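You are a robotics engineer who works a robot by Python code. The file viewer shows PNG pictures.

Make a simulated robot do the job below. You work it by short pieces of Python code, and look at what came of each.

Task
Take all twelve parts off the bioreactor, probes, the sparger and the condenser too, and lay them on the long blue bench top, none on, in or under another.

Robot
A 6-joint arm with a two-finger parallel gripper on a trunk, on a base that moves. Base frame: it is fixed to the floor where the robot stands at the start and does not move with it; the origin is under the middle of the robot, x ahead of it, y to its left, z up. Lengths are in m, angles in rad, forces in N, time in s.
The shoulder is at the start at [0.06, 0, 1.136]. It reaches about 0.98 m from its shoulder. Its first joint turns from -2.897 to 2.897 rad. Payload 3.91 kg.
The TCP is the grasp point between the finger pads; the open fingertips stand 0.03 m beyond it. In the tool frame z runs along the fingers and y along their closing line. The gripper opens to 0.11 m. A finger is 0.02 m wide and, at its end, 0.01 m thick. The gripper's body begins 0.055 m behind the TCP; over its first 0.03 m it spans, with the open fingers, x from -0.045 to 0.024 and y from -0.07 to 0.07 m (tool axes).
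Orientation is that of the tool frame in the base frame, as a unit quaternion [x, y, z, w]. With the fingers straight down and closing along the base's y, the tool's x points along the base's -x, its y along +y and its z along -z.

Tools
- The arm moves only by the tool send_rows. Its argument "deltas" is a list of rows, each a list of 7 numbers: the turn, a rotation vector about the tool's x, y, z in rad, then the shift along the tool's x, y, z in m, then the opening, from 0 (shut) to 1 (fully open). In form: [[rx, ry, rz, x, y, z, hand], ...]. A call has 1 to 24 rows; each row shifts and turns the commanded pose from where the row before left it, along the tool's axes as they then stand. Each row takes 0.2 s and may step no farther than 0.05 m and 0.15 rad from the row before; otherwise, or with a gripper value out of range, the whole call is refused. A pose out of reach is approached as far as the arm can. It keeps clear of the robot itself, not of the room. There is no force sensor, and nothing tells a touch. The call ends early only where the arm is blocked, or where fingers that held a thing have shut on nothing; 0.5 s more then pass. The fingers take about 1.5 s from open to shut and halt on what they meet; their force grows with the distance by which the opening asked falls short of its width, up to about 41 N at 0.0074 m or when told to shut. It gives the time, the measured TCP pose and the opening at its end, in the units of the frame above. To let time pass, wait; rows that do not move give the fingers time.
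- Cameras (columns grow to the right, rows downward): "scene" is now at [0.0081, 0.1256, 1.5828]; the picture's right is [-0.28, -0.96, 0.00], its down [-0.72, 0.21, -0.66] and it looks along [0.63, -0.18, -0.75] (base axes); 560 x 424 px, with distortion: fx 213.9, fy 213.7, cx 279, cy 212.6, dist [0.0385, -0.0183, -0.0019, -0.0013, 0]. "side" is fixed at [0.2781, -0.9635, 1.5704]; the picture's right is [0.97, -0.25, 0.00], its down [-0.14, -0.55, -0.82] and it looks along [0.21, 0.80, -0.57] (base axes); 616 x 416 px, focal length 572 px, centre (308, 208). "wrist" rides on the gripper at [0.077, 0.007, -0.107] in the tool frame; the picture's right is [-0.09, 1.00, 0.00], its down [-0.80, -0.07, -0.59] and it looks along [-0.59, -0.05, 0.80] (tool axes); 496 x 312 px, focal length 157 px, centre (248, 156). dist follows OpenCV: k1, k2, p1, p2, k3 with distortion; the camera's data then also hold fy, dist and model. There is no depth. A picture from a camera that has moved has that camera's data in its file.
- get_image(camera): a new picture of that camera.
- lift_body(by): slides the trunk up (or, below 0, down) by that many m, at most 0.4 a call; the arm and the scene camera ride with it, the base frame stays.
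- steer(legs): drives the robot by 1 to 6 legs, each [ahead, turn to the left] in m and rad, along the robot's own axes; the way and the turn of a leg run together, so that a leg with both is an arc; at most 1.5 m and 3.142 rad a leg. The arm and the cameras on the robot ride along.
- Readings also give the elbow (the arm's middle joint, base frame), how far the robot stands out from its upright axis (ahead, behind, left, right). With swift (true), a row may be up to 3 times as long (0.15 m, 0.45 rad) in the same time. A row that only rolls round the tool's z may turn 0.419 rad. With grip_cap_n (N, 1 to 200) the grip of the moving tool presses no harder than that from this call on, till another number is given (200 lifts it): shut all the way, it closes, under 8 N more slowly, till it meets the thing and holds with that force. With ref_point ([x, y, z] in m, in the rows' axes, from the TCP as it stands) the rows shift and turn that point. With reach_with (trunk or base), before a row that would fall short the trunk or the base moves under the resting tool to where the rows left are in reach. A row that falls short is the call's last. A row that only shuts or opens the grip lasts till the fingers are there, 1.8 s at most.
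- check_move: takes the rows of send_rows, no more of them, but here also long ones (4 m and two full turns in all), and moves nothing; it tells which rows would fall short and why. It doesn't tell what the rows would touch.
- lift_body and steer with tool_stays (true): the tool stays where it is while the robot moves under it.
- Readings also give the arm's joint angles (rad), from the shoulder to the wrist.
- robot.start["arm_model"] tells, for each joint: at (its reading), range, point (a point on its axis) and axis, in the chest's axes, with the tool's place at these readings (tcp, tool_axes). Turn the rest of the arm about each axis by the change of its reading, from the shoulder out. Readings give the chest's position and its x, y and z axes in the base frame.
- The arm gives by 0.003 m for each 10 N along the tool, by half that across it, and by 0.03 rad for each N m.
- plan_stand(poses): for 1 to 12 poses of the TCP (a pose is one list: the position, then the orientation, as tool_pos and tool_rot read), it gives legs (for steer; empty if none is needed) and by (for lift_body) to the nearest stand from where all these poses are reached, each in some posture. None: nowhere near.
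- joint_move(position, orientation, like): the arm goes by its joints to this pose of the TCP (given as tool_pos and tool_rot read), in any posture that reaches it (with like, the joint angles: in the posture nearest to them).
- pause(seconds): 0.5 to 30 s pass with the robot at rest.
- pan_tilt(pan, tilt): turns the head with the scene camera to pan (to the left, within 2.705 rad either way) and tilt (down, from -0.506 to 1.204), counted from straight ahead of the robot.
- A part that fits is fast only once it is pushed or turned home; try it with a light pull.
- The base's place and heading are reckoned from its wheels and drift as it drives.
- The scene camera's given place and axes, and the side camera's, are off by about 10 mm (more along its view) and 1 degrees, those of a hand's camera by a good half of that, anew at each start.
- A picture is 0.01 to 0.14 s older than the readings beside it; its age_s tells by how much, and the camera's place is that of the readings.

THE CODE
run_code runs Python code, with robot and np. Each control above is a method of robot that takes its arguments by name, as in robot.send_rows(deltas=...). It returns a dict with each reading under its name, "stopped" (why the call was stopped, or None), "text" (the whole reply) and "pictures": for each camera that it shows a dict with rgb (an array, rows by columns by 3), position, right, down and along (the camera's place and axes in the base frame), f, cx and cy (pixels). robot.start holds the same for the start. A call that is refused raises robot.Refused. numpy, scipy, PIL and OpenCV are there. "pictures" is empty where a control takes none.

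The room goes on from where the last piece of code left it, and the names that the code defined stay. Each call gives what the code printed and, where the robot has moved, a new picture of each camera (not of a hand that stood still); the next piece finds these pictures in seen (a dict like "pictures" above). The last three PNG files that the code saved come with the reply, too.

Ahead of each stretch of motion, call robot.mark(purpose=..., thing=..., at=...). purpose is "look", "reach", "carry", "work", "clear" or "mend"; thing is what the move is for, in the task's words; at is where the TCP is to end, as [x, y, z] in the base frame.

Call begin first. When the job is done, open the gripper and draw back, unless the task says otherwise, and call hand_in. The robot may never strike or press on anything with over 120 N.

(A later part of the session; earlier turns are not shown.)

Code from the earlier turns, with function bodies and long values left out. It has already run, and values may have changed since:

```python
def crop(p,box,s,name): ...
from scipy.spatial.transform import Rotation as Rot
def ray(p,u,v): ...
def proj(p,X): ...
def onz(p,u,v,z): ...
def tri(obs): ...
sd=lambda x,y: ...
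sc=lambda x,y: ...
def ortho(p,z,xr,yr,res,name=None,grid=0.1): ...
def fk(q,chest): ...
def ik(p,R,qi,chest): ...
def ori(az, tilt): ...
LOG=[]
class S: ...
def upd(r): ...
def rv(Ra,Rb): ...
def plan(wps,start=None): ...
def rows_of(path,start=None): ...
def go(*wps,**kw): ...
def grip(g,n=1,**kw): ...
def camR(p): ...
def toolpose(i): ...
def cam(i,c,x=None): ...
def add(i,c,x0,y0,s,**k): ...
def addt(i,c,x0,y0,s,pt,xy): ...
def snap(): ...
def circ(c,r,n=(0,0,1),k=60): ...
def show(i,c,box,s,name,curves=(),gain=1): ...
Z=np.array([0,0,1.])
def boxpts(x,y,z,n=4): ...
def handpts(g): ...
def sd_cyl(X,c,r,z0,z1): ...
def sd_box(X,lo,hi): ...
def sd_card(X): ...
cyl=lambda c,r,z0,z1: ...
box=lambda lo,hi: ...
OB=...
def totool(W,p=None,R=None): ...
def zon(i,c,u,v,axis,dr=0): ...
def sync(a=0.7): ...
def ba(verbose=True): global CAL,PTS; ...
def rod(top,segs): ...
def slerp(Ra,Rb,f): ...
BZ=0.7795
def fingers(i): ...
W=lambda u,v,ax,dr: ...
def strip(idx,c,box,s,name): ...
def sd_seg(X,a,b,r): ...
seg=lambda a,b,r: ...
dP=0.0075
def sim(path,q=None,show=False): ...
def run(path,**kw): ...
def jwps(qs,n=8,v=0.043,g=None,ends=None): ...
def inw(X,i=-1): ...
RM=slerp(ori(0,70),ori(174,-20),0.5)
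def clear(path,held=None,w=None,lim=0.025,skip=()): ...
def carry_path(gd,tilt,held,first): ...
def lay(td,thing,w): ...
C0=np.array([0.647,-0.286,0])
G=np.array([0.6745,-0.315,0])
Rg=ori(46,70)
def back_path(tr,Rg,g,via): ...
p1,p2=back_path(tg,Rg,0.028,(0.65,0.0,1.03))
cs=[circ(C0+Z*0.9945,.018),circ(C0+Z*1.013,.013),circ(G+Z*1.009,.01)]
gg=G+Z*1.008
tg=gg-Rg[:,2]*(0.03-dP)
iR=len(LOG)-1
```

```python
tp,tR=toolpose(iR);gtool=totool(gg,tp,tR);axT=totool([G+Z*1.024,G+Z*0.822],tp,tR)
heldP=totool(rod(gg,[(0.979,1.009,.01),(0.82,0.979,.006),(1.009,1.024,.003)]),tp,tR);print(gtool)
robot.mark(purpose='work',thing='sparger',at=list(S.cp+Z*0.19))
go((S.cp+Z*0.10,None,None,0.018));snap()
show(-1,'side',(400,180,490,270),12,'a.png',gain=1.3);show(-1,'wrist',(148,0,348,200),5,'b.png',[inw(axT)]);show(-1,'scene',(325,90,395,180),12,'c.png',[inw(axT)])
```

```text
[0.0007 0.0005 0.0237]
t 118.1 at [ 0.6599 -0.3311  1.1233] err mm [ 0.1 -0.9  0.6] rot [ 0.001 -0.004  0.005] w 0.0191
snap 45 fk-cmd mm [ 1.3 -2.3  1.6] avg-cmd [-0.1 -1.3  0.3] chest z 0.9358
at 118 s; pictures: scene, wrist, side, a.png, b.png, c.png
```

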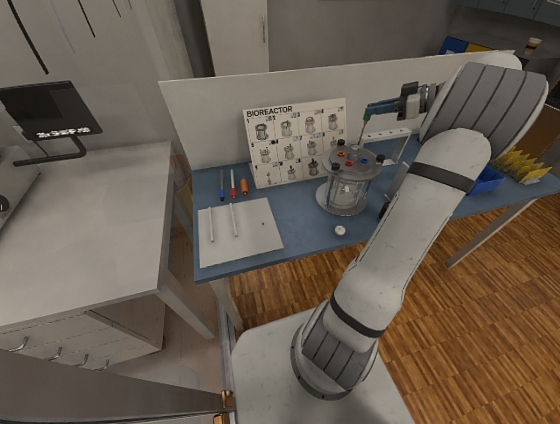

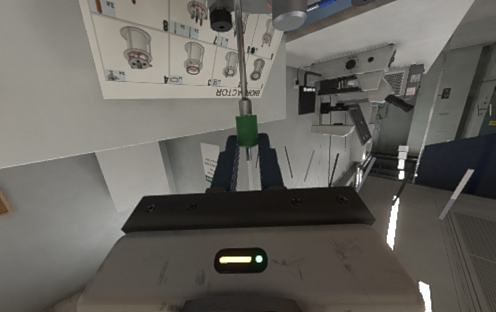

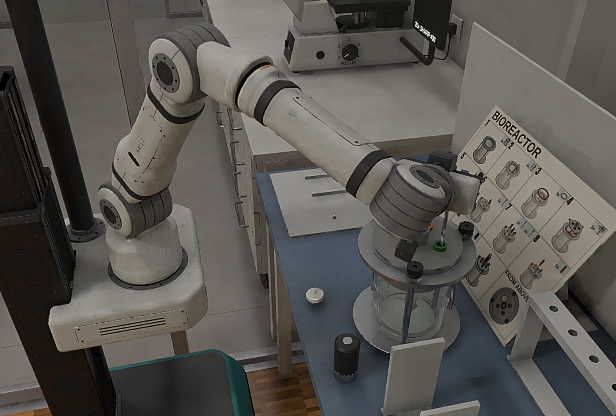

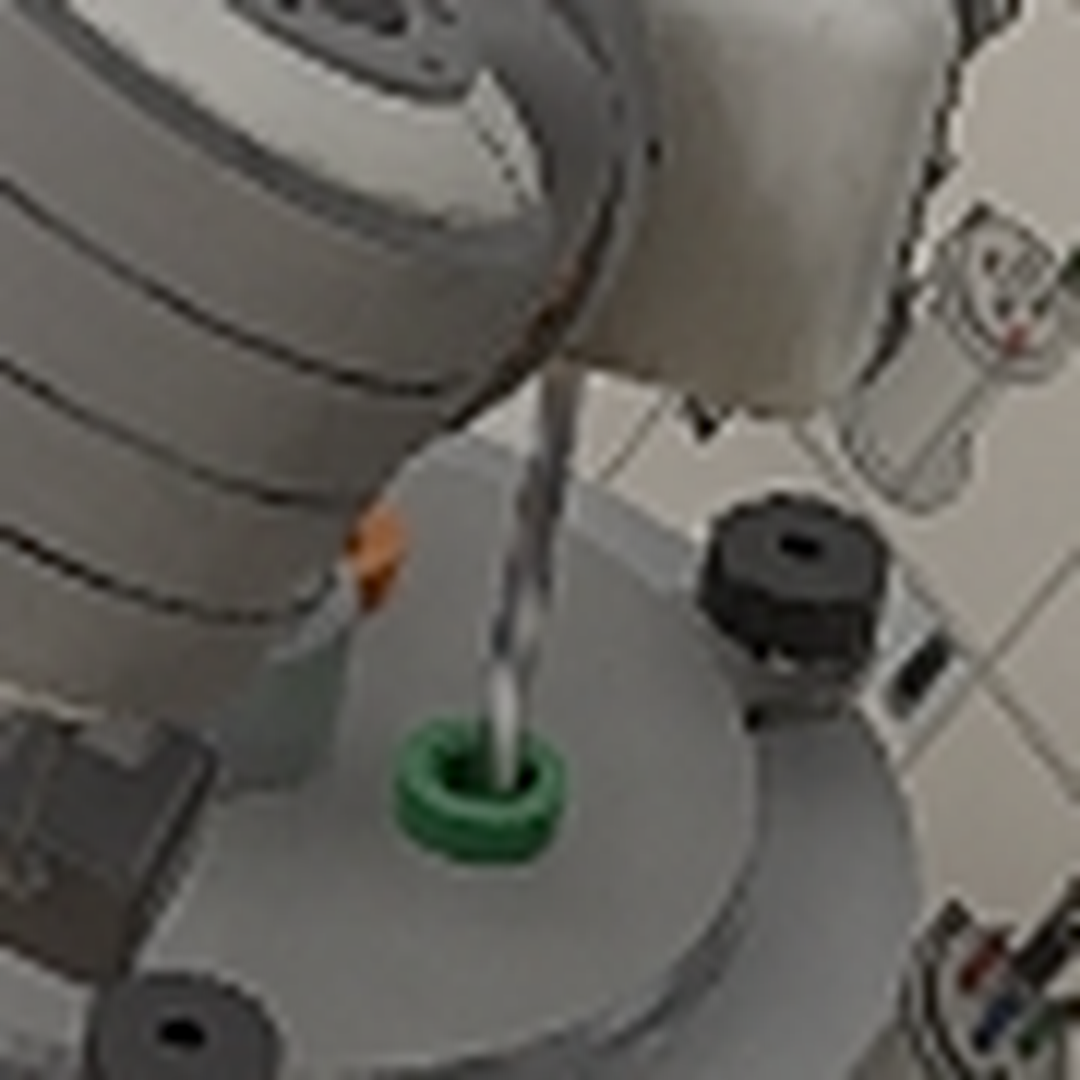

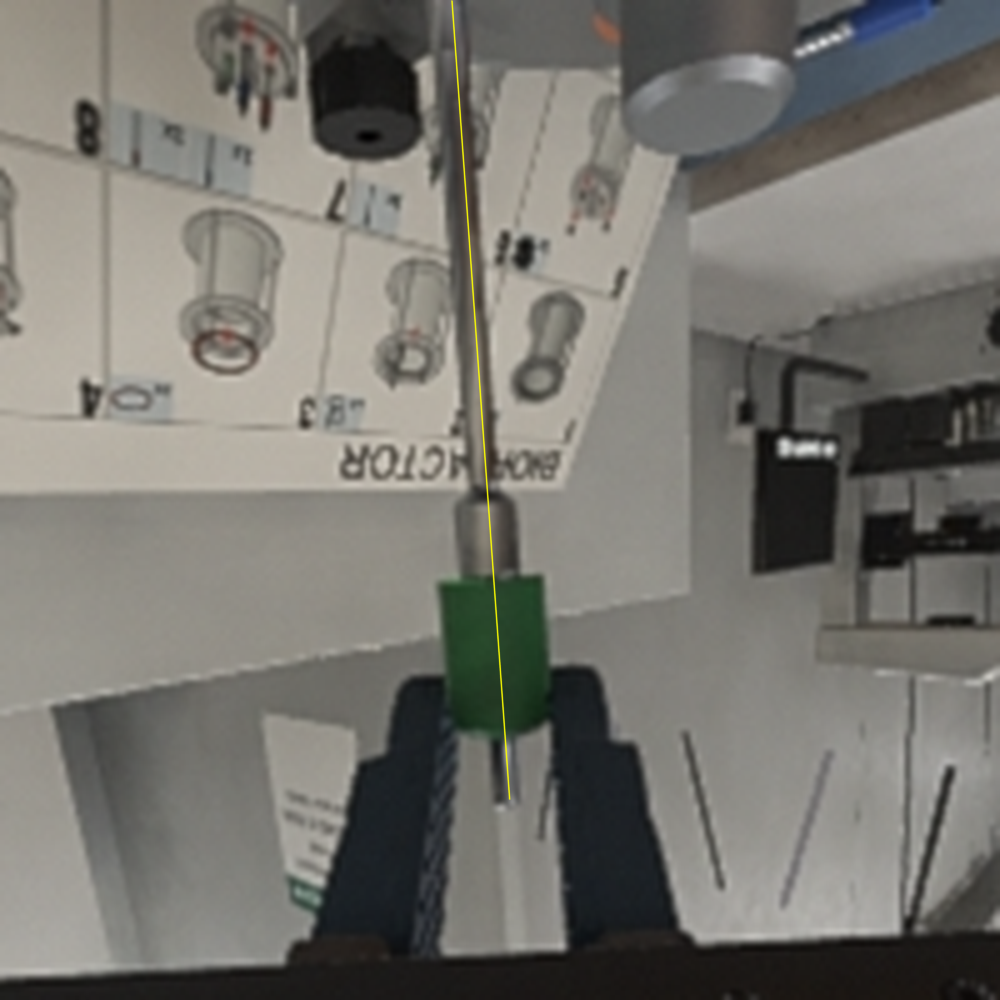

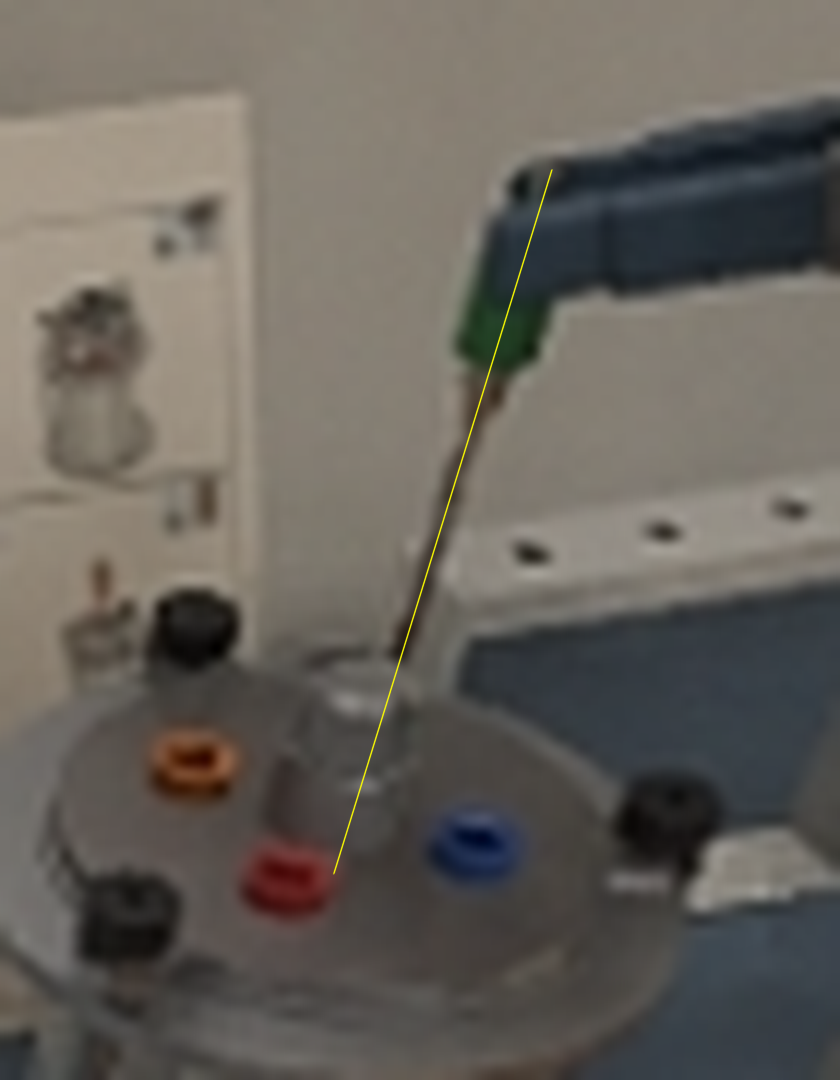

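```python
o=np.array([-0.0018,0.0012,0])
go((S.cp+o+Z*0.003,None,None,0.003,0.001),(S.cp+o+Z*0.016,None,None,0.004));snap()
strip([-2,-1],'side',(415,220,465,265),14,'a.png');strip([-2,-1],'wrist',(198,60,298,180),7,'b.png')
```

```text
t 119.5 at [ 0.6574 -0.3292  1.1391] err mm [-0.6 -0.2  0.4] rot [ 0.001 -0.002  0.008] w 0.0191
snap 46 fk-cmd mm [ 1.5 -1.3  0.8] avg-cmd [-0.7 -1.6  0.3] chest z 0.9358
at 120 s; pictures: scene, wrist, side, a.png, b.png
```

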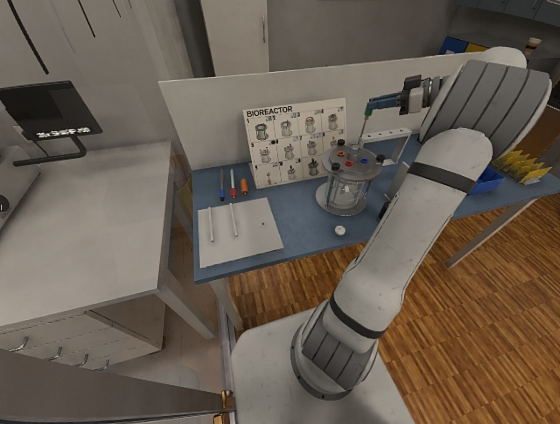

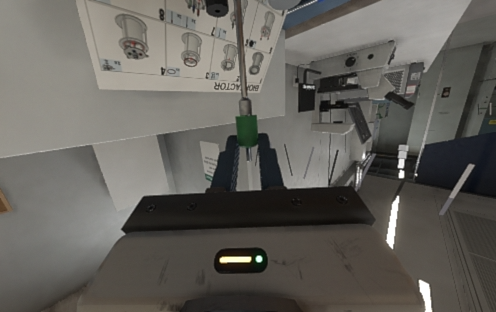

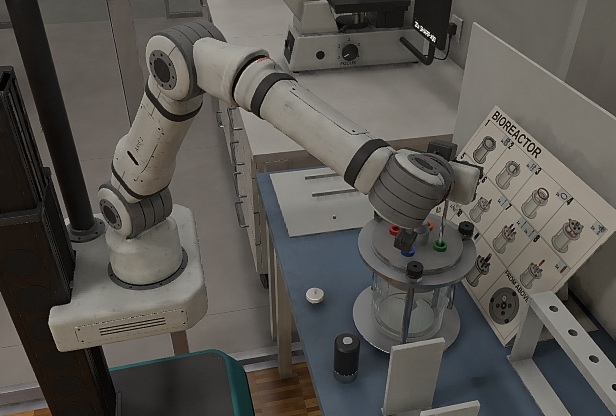

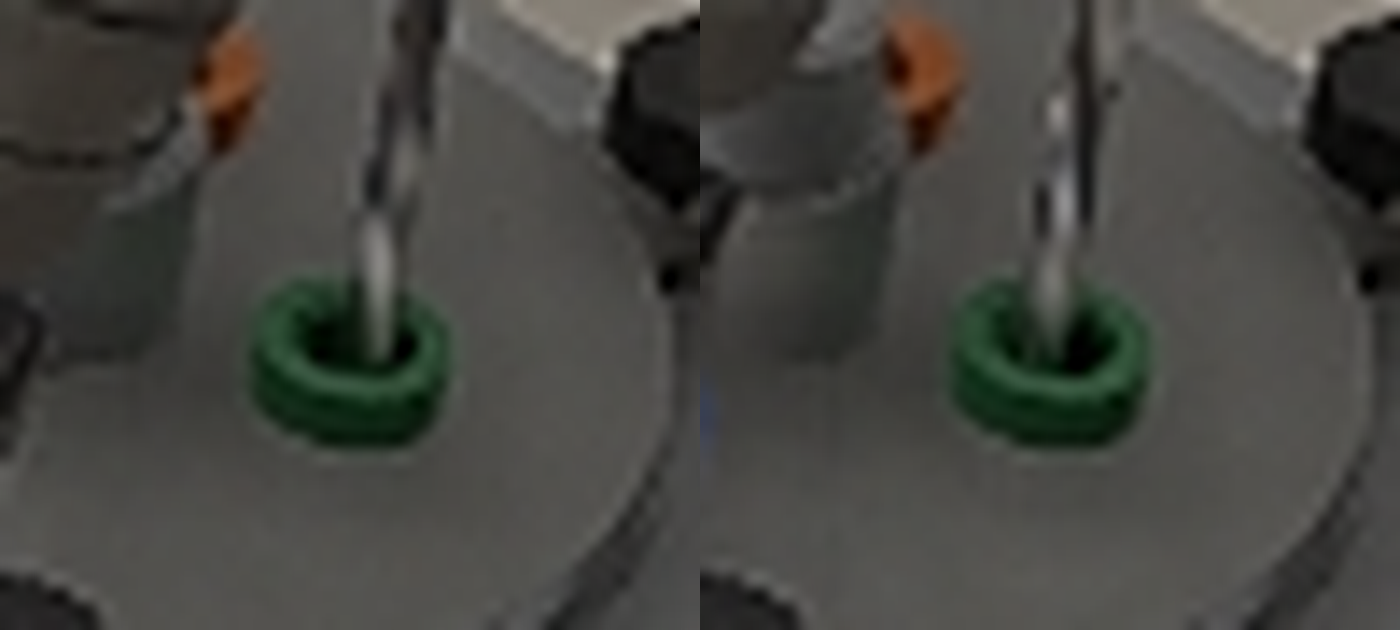

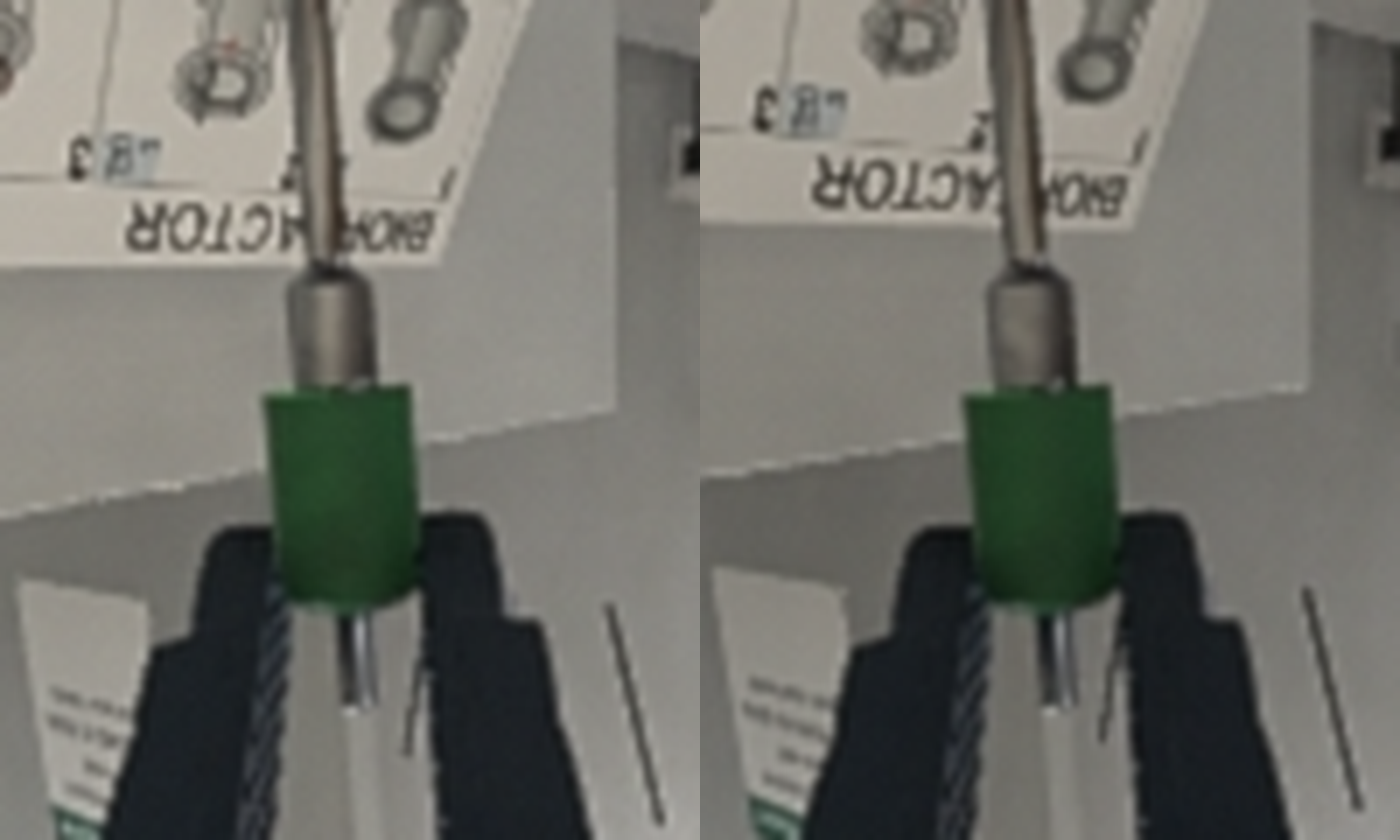

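```python
OB.pop('green')
robot.mark(purpose='work',thing='sparger',at=list(S.cp+Z*0.08))
go((S.cp+Z*0.035,None,None,0.009,0.005),(S.cp+Z*0.08,None,None,0.018));snap()
def same(i,j,box=(238,100,256,146)):
    a,b=[np.asarray(LOG[k]['wrist']['rgb']).astype(float)[box[1]:box[3],box[0]:box[2]] for k in (i,j)];f=lambda a:(a[...,1]>1.4*a[...,0]);return (f(a)&f(b)).sum()/(f(a)|f(b)).sum()
print(same(-1,-2));assert same(-1,-2)>0.85
show(-1,'scene',(325,60,405,180),9,'c.png',[inw(axT)])
sync();p3,td,RD=carry_path((0.782,0.214,0),-19.7,heldP,S.cp+[-0.02,0.12,0.02]);print(td,td+axT@RD.T);assert S.clr>0.012
robot.mark(purpose='carry',thing='sparger',at=list(td));run(p3[:-7]);snap()
show(-1,'side',(340,40,520,220),6,'a.png',[inw(axT)]);strip([-3,-2,-1],'wrist',(198,0,298,180),5,'b.png')
```

```text
t 121.5 at [ 0.6576 -0.33    1.2206] err mm [-0.4 -1.   1.9] rot [-0.001 -0.002  0.002] w 0.0191
snap 47 fk-cmd mm [ 1.2 -0.7  1.7] avg-cmd [-0.5 -1.   1.8] chest z 0.9358
0.9851851851851852
rows 30 ik err 0.0000 maxstep [0.12 0.09 0.1  0.09 0.13 0.08] min [-0.41 -0.13  1.2  -0.31  0.57 -2.47] max [ 0.93  0.63  2.    1.2   1.7  -1.72] end [-0.4   0.63  1.66 -0.31  0.57 -2.4 ]
near: body-glass 14mm@25, held-bench 15mm@29, fing-bench 16mm@29, fing-blueprobe 17mm@29, held-boss 17mm@1, held-rails 24mm@29, wrist-glass 26mm@25, held-mat 27mm@29, fing-rails 28mm@29, fing-mat 28mm@29, held-blueprobe 29mm@29, held-wall 30mm@29, held-boss2 32mm@0
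[0.7734 0.2154 0.8116] [[0.7661 0.2157 0.7896]
 [0.967  0.1944 0.789 ]]
t 126.7 at [0.7471 0.2073 0.9619] err mm [ 0.6 -1.3  0.8] rot [-0.001 -0.003 -0.006] w 0.0191
snap 48 fk-cmd mm [ 1.5 -0.2  1. ] avg-cmd [ 0.3 -1.   0.5] chest z 0.9358
at 127 s; pictures: scene, wrist, side, c.png, a.png, b.png
```

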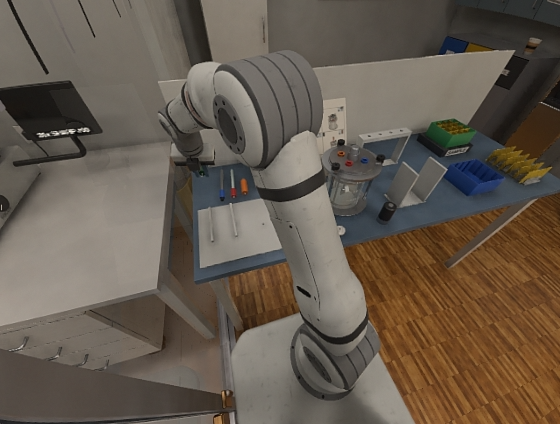

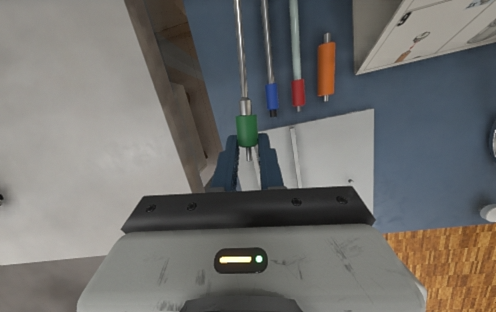

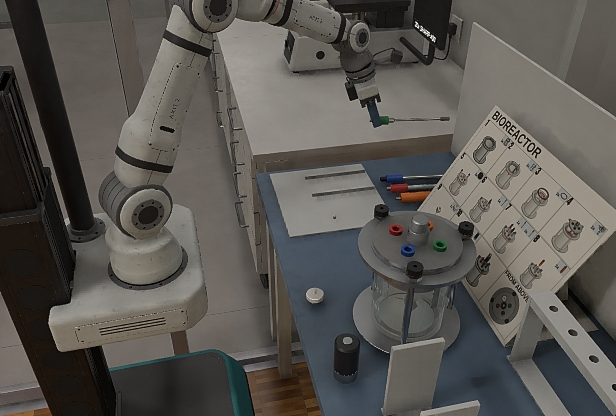

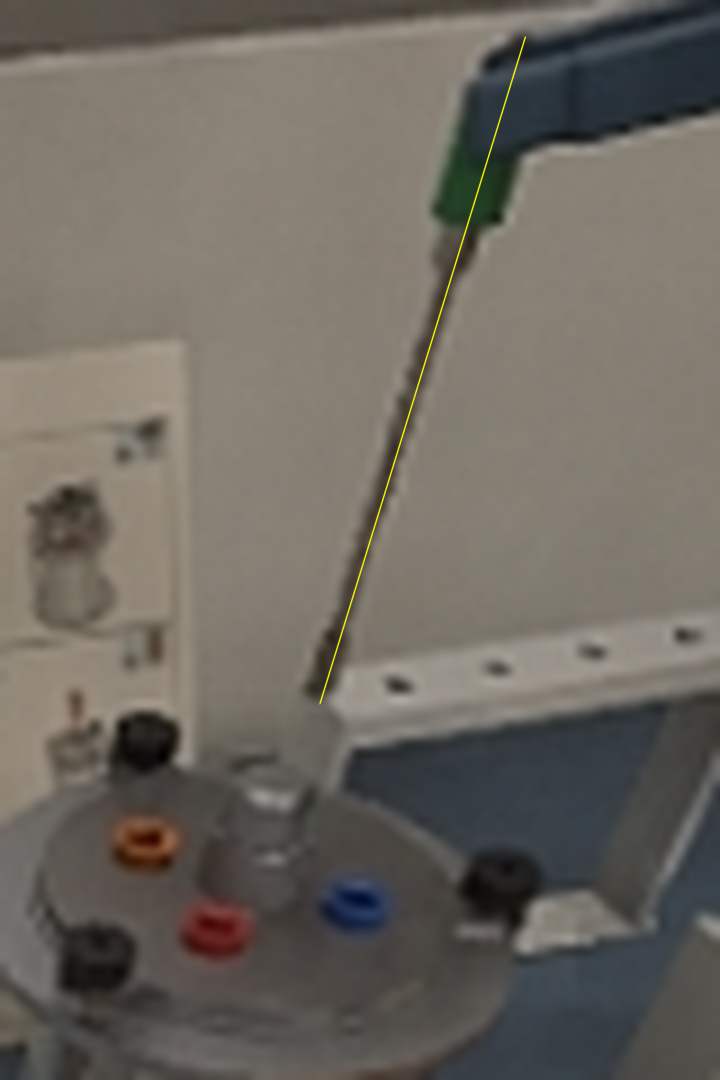

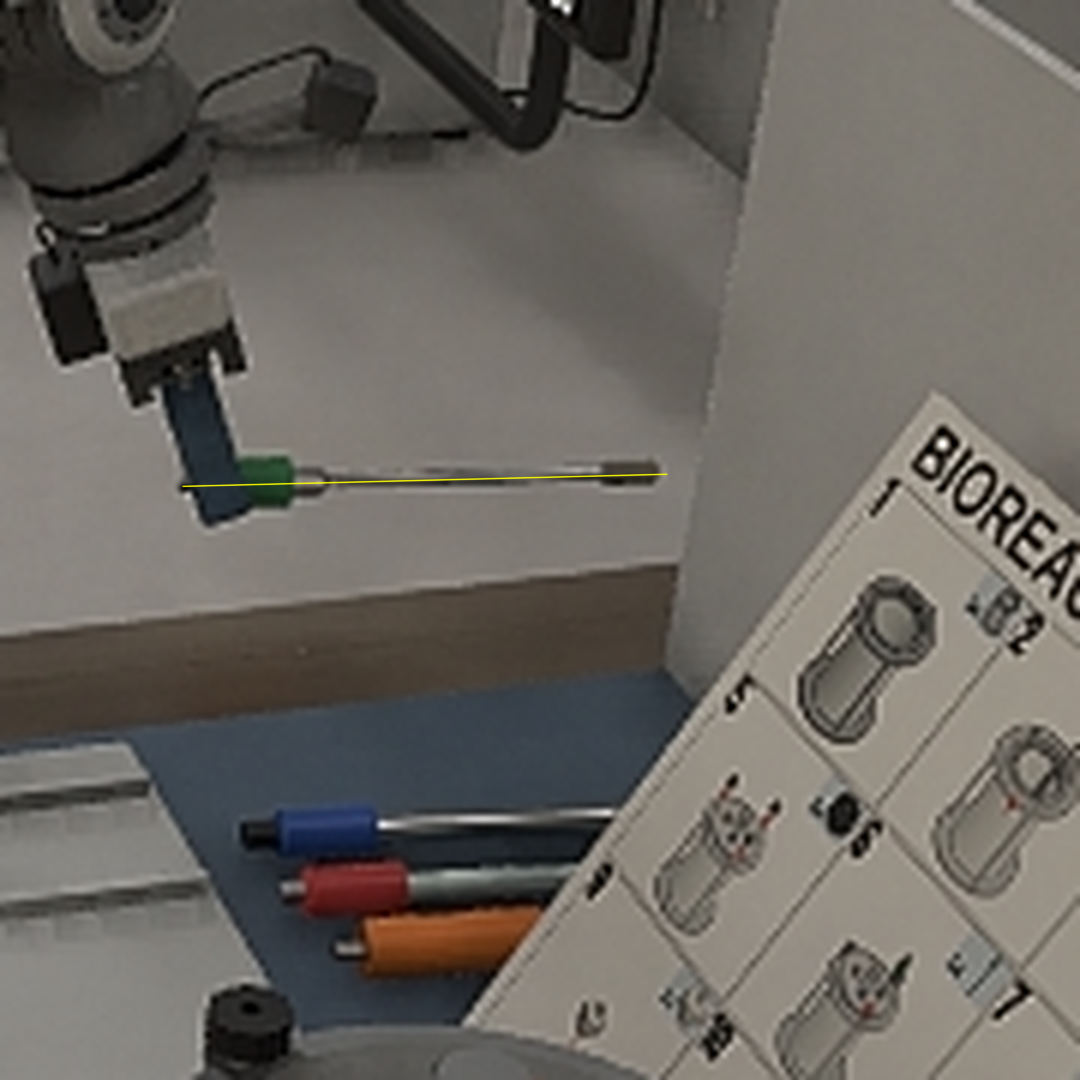

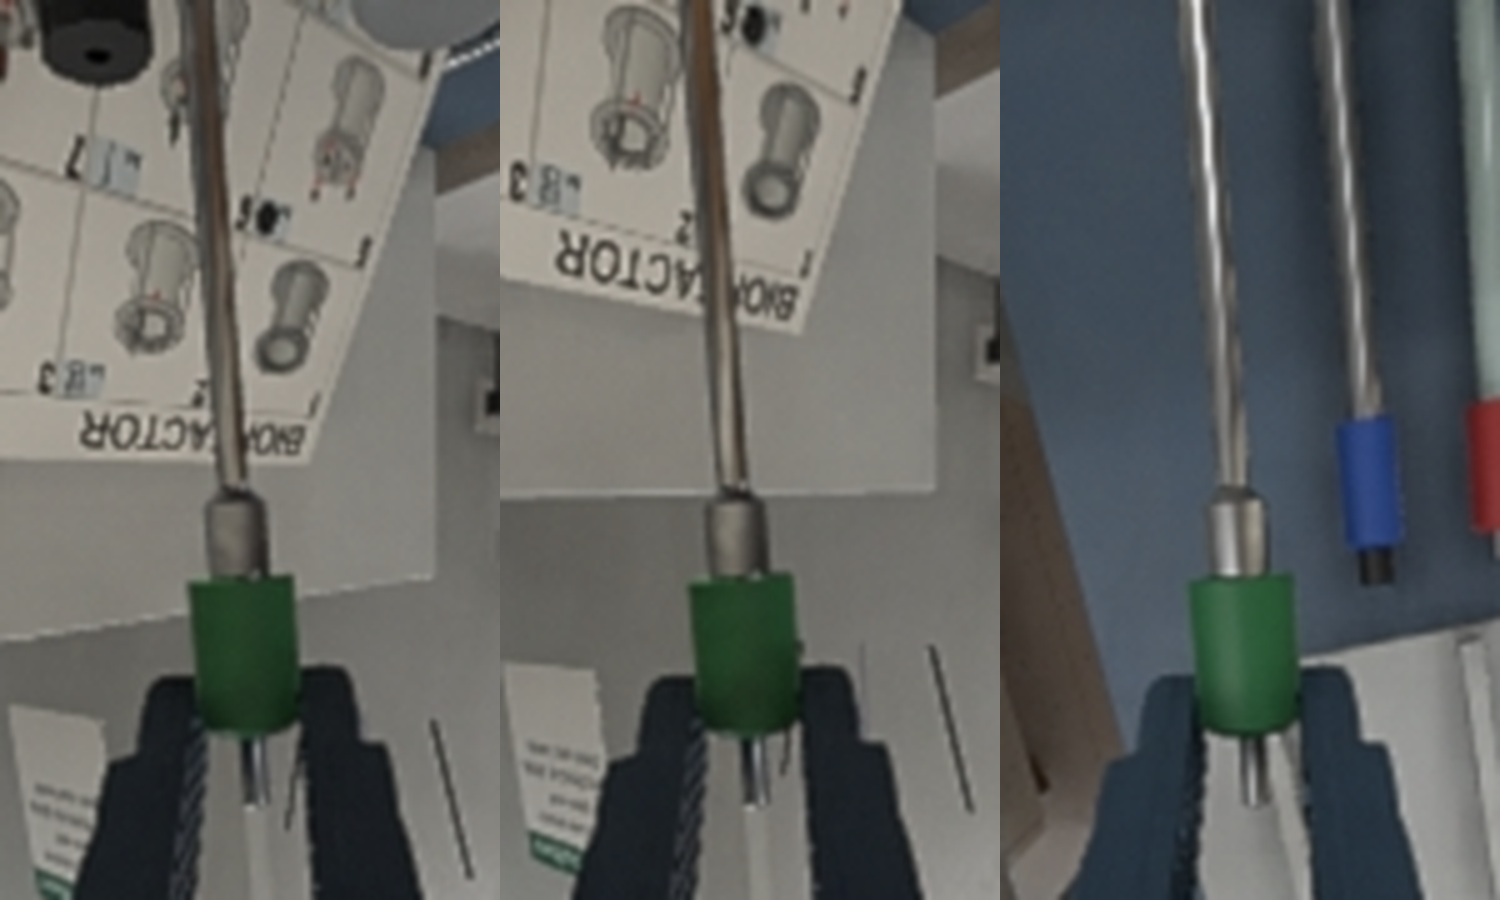

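```python
sync();go((td+Z*0.014+[0.003,0,0],ori(174,-19),None,0.03));snap()
lay(td+[0.003,0,-0.0005],'sparger',0.0195)
OB['sparger']=seg((0.769,0.2157,BZ+.01),(0.967,0.194,BZ+.006),.01)
for i in (11,13):
    print(onz(cam(11,'wrist'),148+105/6,50+69/6,0.986),onz(cam(11,'wrist'),148+810/6,50+26/6,0.986))
print(PTS['nutL'],PTS['nutR'],PTS['nutB'],tri([(cam(45,'wrist'),148+368/5,136/5),(cam(0,'side'),340+886/7,160+459/7),(cam(45,'scene'),325+195/12,90+613/12)]))
show(25,'wrist',(275,85,320,130),20,'b.png',[circ(np.r_[PTS['nutL'][:2],z],r) for z,r in ((0.986,.013),(0.976,.013),(0.971,.007))],gain=1.6)
```

```text
t 128.6 at [0.7777 0.215  0.8249] err mm [ 1.3 -0.4 -0.7] rot [ 0.004 -0.001 -0.002] w 0.0191
snap 49 fk-cmd mm [ 2.7 -0.6 -1.3] avg-cmd [ 1.6 -0.5 -1.4] chest z 0.9358
t 129.8 at [0.7759 0.2161 0.8128] err mm [-0.5  0.7  1.7] rot [-0.002 -0.002 -0.004] w 0.0191
snap 50 fk-cmd mm [ 0.8 -0.2  2.1] avg-cmd [-0.4  0.5  1.3] chest z 0.9359
t 131.4 at [0.7758 0.2148 0.8117] err mm [-0.6 -0.6  0.6] rot [-0.007 -0.    -0.   ] w 0.0336
snap 51 fk-cmd mm [ 0.3 -0.5  1.1] avg-cmd [-0.4 -0.2  0.5] chest z 0.9358
snap 52 fk-cmd mm [ 0.3 -0.5  1.1] avg-cmd [-0.4 -0.2  0.5] chest z 0.9358
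[ 0.6072 -0.3645  0.986 ] [ 0.6112 -0.2051  0.986 ]
[ 0.6072 -0.3645  0.986 ] [ 0.6112 -0.2051  0.986 ]
[ 0.6121 -0.2047  0.9859] [ 0.6083 -0.3635  0.9861] [ 0.7351 -0.2878  0.9859] (array([ 0.7357, -0.2871,  0.9858]), [0.001, 0.0007, 0.0004])
at 131 s; pictures: scene, wrist, side, a.png, b.png
```

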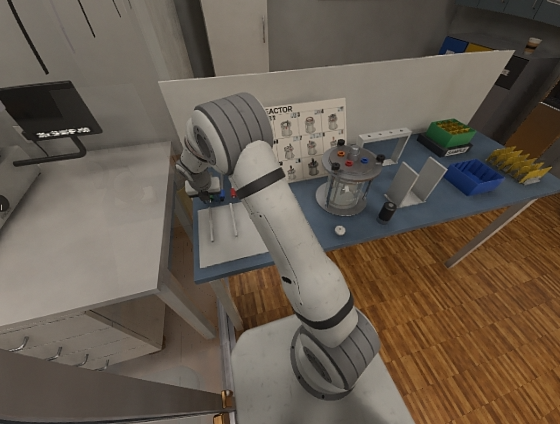

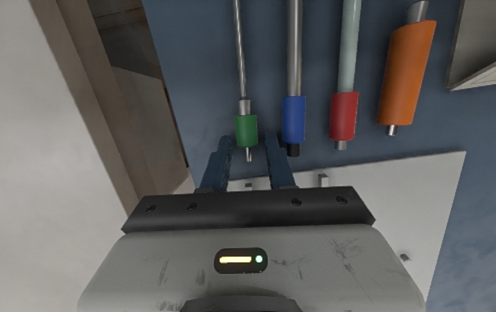

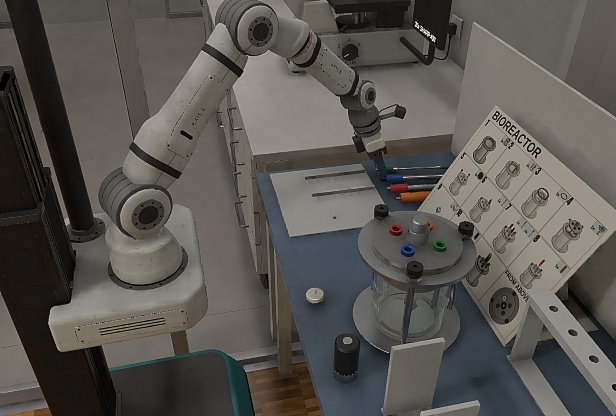

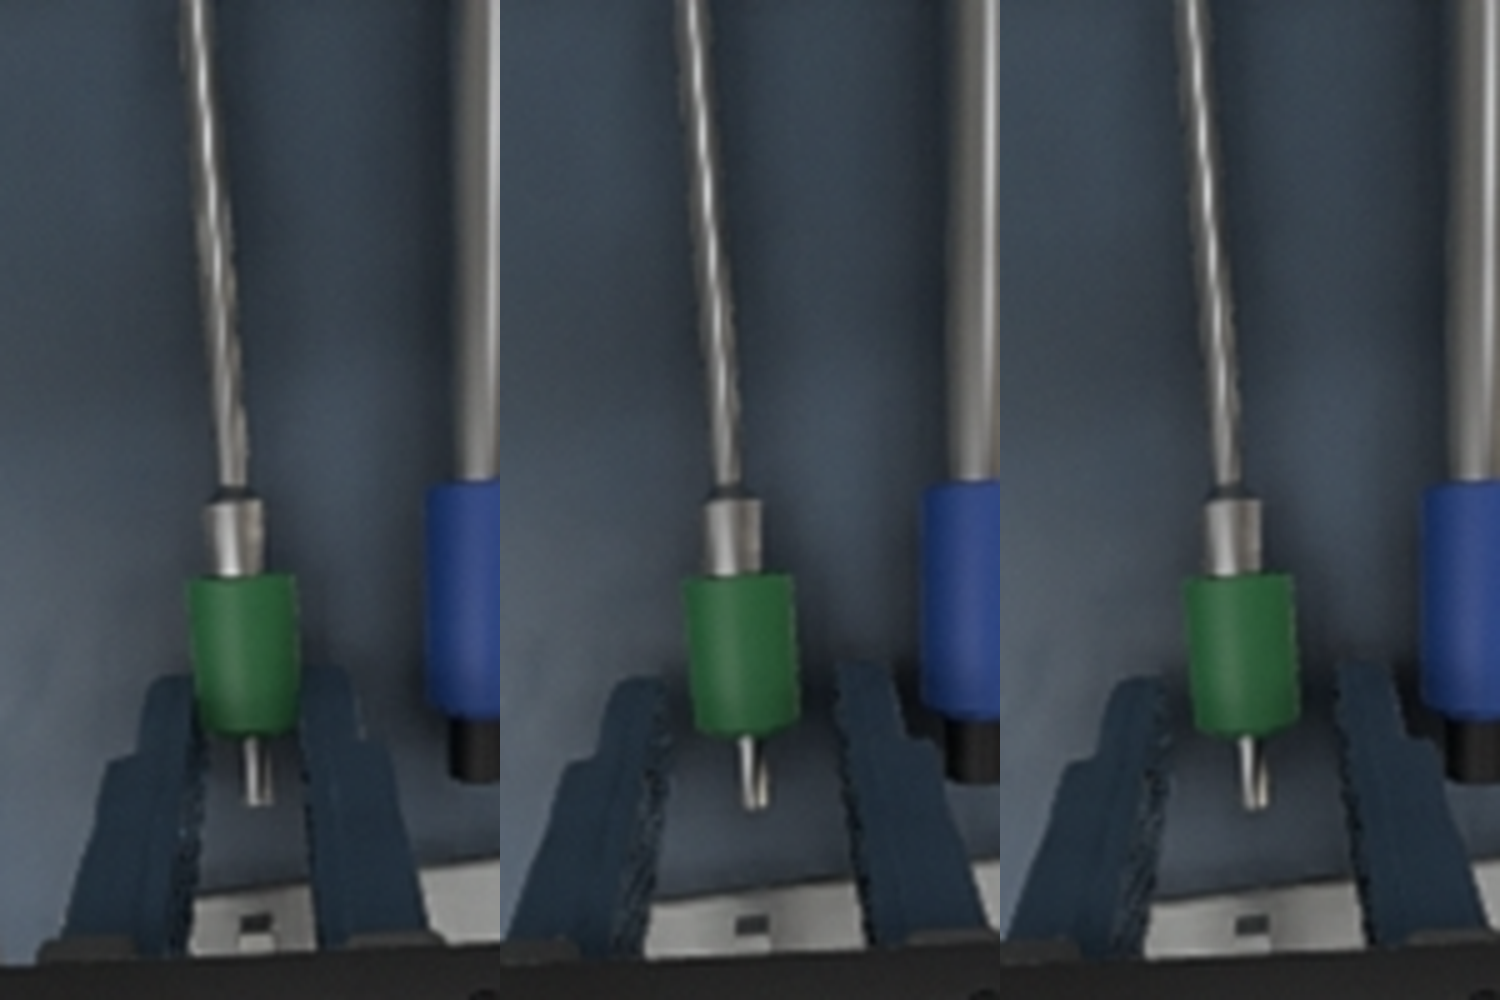

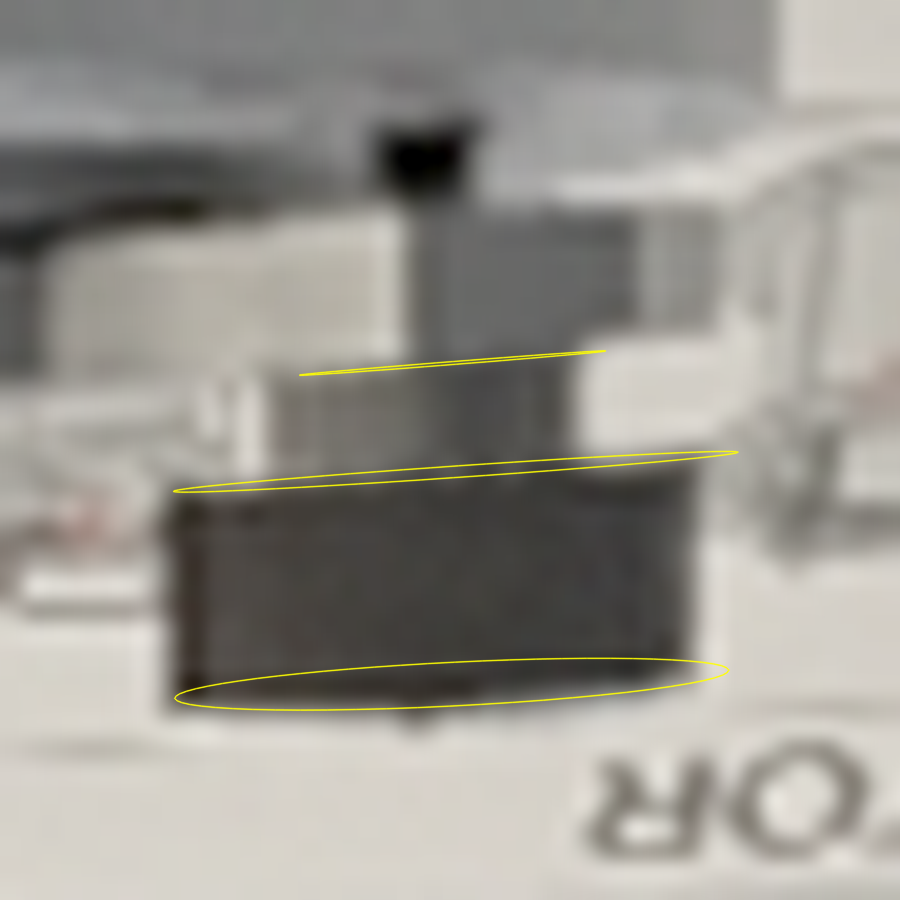

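```python
sync();NUT={'L':np.array([0.6113,-0.2054,0]),'R':np.array([0.6075,-0.3642,0]),'B':np.array([0.735,-0.2877,0])};OB['plate']=cyl(C0,.079,.96,.971)
def az0(N,q6=2.75): return np.degrees(-q6-np.arctan2(-N[1],N[0]-0.182))
N=NUT['L'];a0=az0(N);print(a0)
p1=plan([(S.cp+[-0.012,-0.001,0.05],None,None,0.03)])
A=p1[-1][0];E=N+Z*1.04;ctrl=np.array([A,A+[-0.03,-0.03,0.2],E+[0.01,0.08,0.07],E]);w=[]
def bez(c,t):
    from math import comb
    m=len(c)-1;return sum(comb(m,i)*t**i*(1-t)**(m-i)*np.array(c[i]) for i in range(m+1))
for t_ in np.linspace(0,1,13)[1:]: w.append((bez(ctrl,t_),ori(174+(a0-174)*t_,-19*max(0,1-2*t_)),0.04,0.044,0.05))
p2=plan(w,start=p1[-1]);sim(p1+p2);clear(p1);clear(p2,lim=0.04);assert S.clr>0.015 and S.ikerr<0.001
robot.mark(purpose='clear',thing='sparger',at=list(p1[-1][0]));run(p1)
robot.mark(purpose='reach',thing='left thumb nut',at=list(N+Z*1.0045));run(p2);snap()
cs=[circ(N+Z*0.986,.0125),[N+Z*0.986]]
show(-1,'wrist',(173,60,323,180),8,'a.png',cs);show(-1,'side',(320,130,470,280),7,'b.png',cs+fingers(-1))
```

```text
-183.13233099867307
rows 52 ik err 0.0000 maxstep [0.03 0.03 0.03 0.02 0.08 0.14] min [-0.41  0.16  1.43 -0.3   0.56 -2.44] max [0.45 0.65 1.69 0.   1.36 2.75] end [0.45 0.19 1.69 0.   1.26 2.75]
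near: fing-bench 6mm@0, fing-sparger 7mm@0, fing-blueprobe 9mm@0, body-glass 14mm@0, fing-rails 24mm@0
near: body-glass 13mm@2, wrist-glass 15mm@4, fing-nutL 25mm@46, fing-sparger 35mm@0, fing-blueprobe 36mm@0, fing-postL 37mm@46, fing-plate 39mm@46
Traceback (most recent call last):
  File "code46", line 11, in <module>
    p2=plan(w,start=p1[-1]);sim(p1+p2);clear(p1);clear(p2,lim=0.04);assert S.clr>0.015 and S.ikerr<0.001
                                                                           ^^^^^^^^^^^^^^^^^^^^^^^^^^^^^
AssertionError
at 131 s; pictures: none, as the robot has not moved
```

```python
ctrl=np.array([A,A+[-0.03,-0.12,0.2],E+[0.01,0.08,0.07],E]);w=[]
for t_ in np.linspace(0,1,13)[1:]: w.append((bez(ctrl,t_),ori(174+(a0-174)*t_,-19*max(0,1-3*t_)),0.04,0.044,0.05))
p2=plan(w,start=p1[-1]);sim(p1+p2);clear(p2,lim=0.04);assert S.clr>0.014 and S.ikerr<0.001
robot.mark(purpose='clear',thing='sparger',at=list(p1[-1][0]));run(p1)
robot.mark(purpose='reach',thing='left thumb nut',at=list(N+Z*1.0045));run(p2);snap()
cs=[circ(N+Z*0.986,.0125),[N+Z*0.986]]
show(-1,'wrist',(173,60,323,180),8,'a.png',cs);show(-1,'side',(320,130,470,280),7,'b.png',cs+fingers(-1))
```

```text
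rows 52 ik err 0.0000 maxstep [0.03 0.03 0.03 0.03 0.08 0.13] min [-0.4   0.16  1.49 -0.3   0.56 -2.44] max [0.45 0.65 1.69 0.   1.34 2.75] end [0.45 0.19 1.69 0.   1.26 2.75]
near: body-glass 15mm@0, fing-nutL 25mm@46, wrist-glass 27mm@0, fing-sparger 35mm@0, fing-blueprobe 36mm@0, fing-postL 37mm@46, fing-plate 39mm@46
t 132.8 at [0.7633 0.2145 0.8607] err mm [-0.8  0.2 -0.8] rot [-0.003  0.     0.002] w 0.034
t 143.1 at [ 0.6102 -0.2054  1.0393] err mm [-1.1  0.  -0.7] rot [0.002 0.004 0.001] w 0.0401
snap 53 fk-cmd mm [ 1.6  0.1 -0.2] avg-cmd [-0.8 -0.4 -0.5] chest z 0.9358
at 143 s; pictures: scene, wrist, side, a.png, b.png
```

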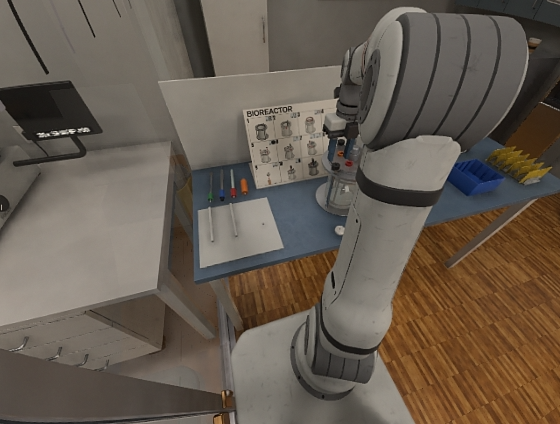

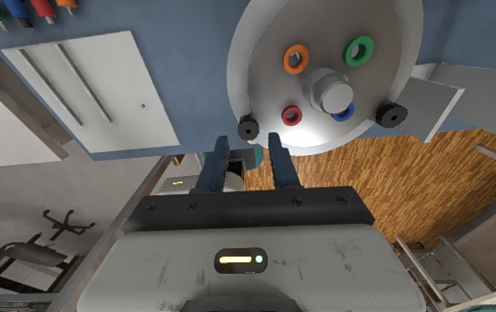

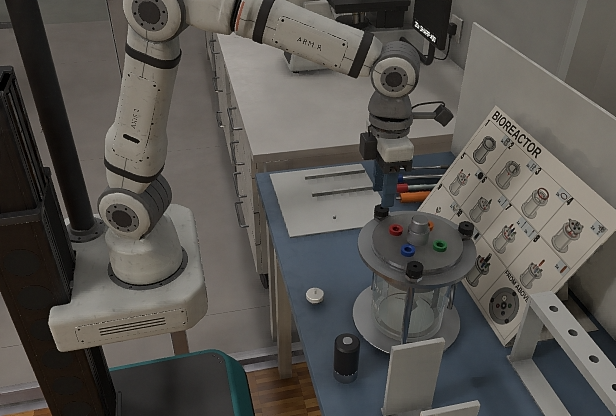

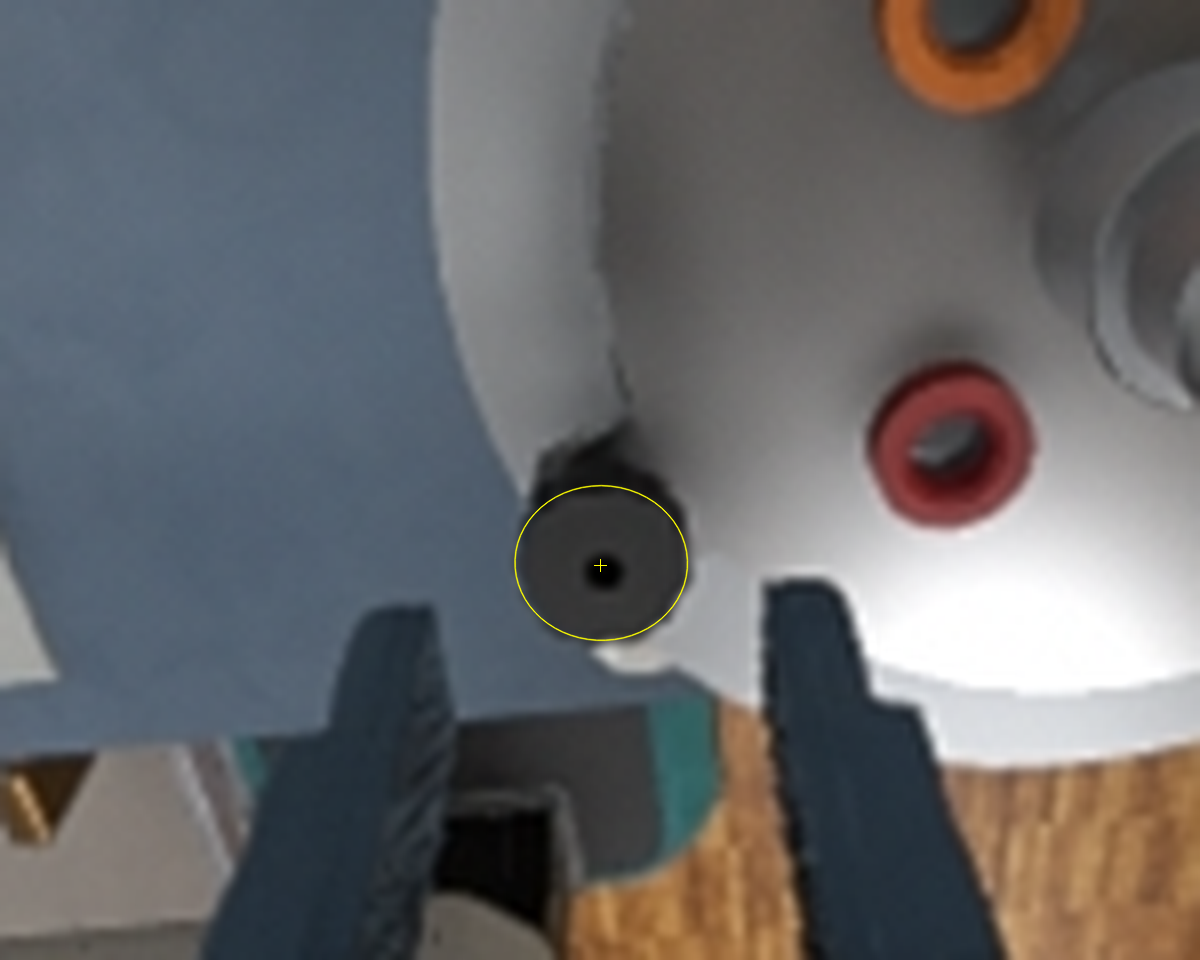

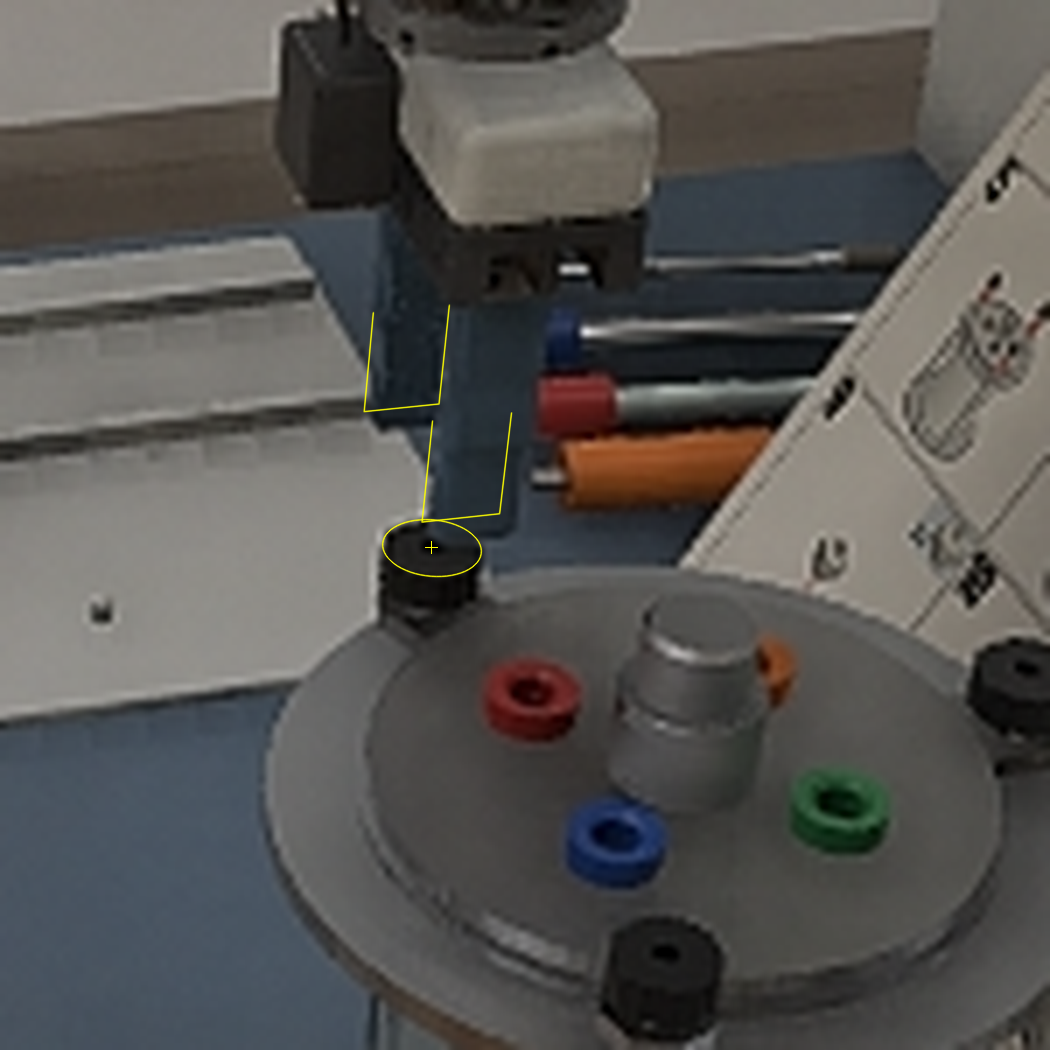

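```python
sync(0.5);N=NUT['L']=np.array([0.6105,-0.2056,0])
robot.mark(purpose='reach',thing='left thumb nut',at=list(N+Z*1.005))
go((N+Z*1.005,ori(a0,0),0.036,0.013));grip(0,grip_cap_n=30);snap()
def roll(ang,step=0.35,rise=0.0):
    n=int(np.ceil(abs(ang)/step));f=np.r_[0.4,0.75,[1]*max(n-3,0),0.75,0.4,0.15][:];f=f if f.sum()*step>=abs(ang) else np.r_[f[:2],1,f[2:]];f=np.cumsum(f)/f.sum()
    return [(S.cp+Z*rise*x,S.cR@Rot.from_rotvec([0,0,-ang*x]).as_matrix(),S.g) for x in f]
robot.mark(purpose='work',thing='left thumb nut',at=list(S.cp))
run(roll(np.pi/2,0.14,0.001));snap()
strip([-2,-1],'wrist',(198,90,298,190),7,'a.png');strip([-3,-2,-1],'side',(355,180,415,240),9,'b.png')
```

```text
t 144.3 at [ 0.6118 -0.207   1.0044] err mm [ 1.3 -1.4 -0.6] rot [0.002 0.004 0.001] w 0.0371
t 146.0 at [ 0.6119 -0.2068  1.0041] err mm [ 1.4 -1.2 -0.9] rot [0.002 0.004 0.001] w 0.0249
snap 54 fk-cmd mm [3.1 0.4 0. ] avg-cmd [ 1.7 -0.  -0.1] chest z 0.9358
t 149.1 at [ 0.6117 -0.2067  1.0044] err mm [ 1.2 -1.1 -1.6] rot [ 0.003 -0.    -0.001] w 0.0249
snap 55 fk-cmd mm [ 2.1  0.1 -0.7] avg-cmd [ 1.  -0.9 -1.1] chest z 0.9358
at 149 s; pictures: scene, wrist, side, a.png, b.png
```

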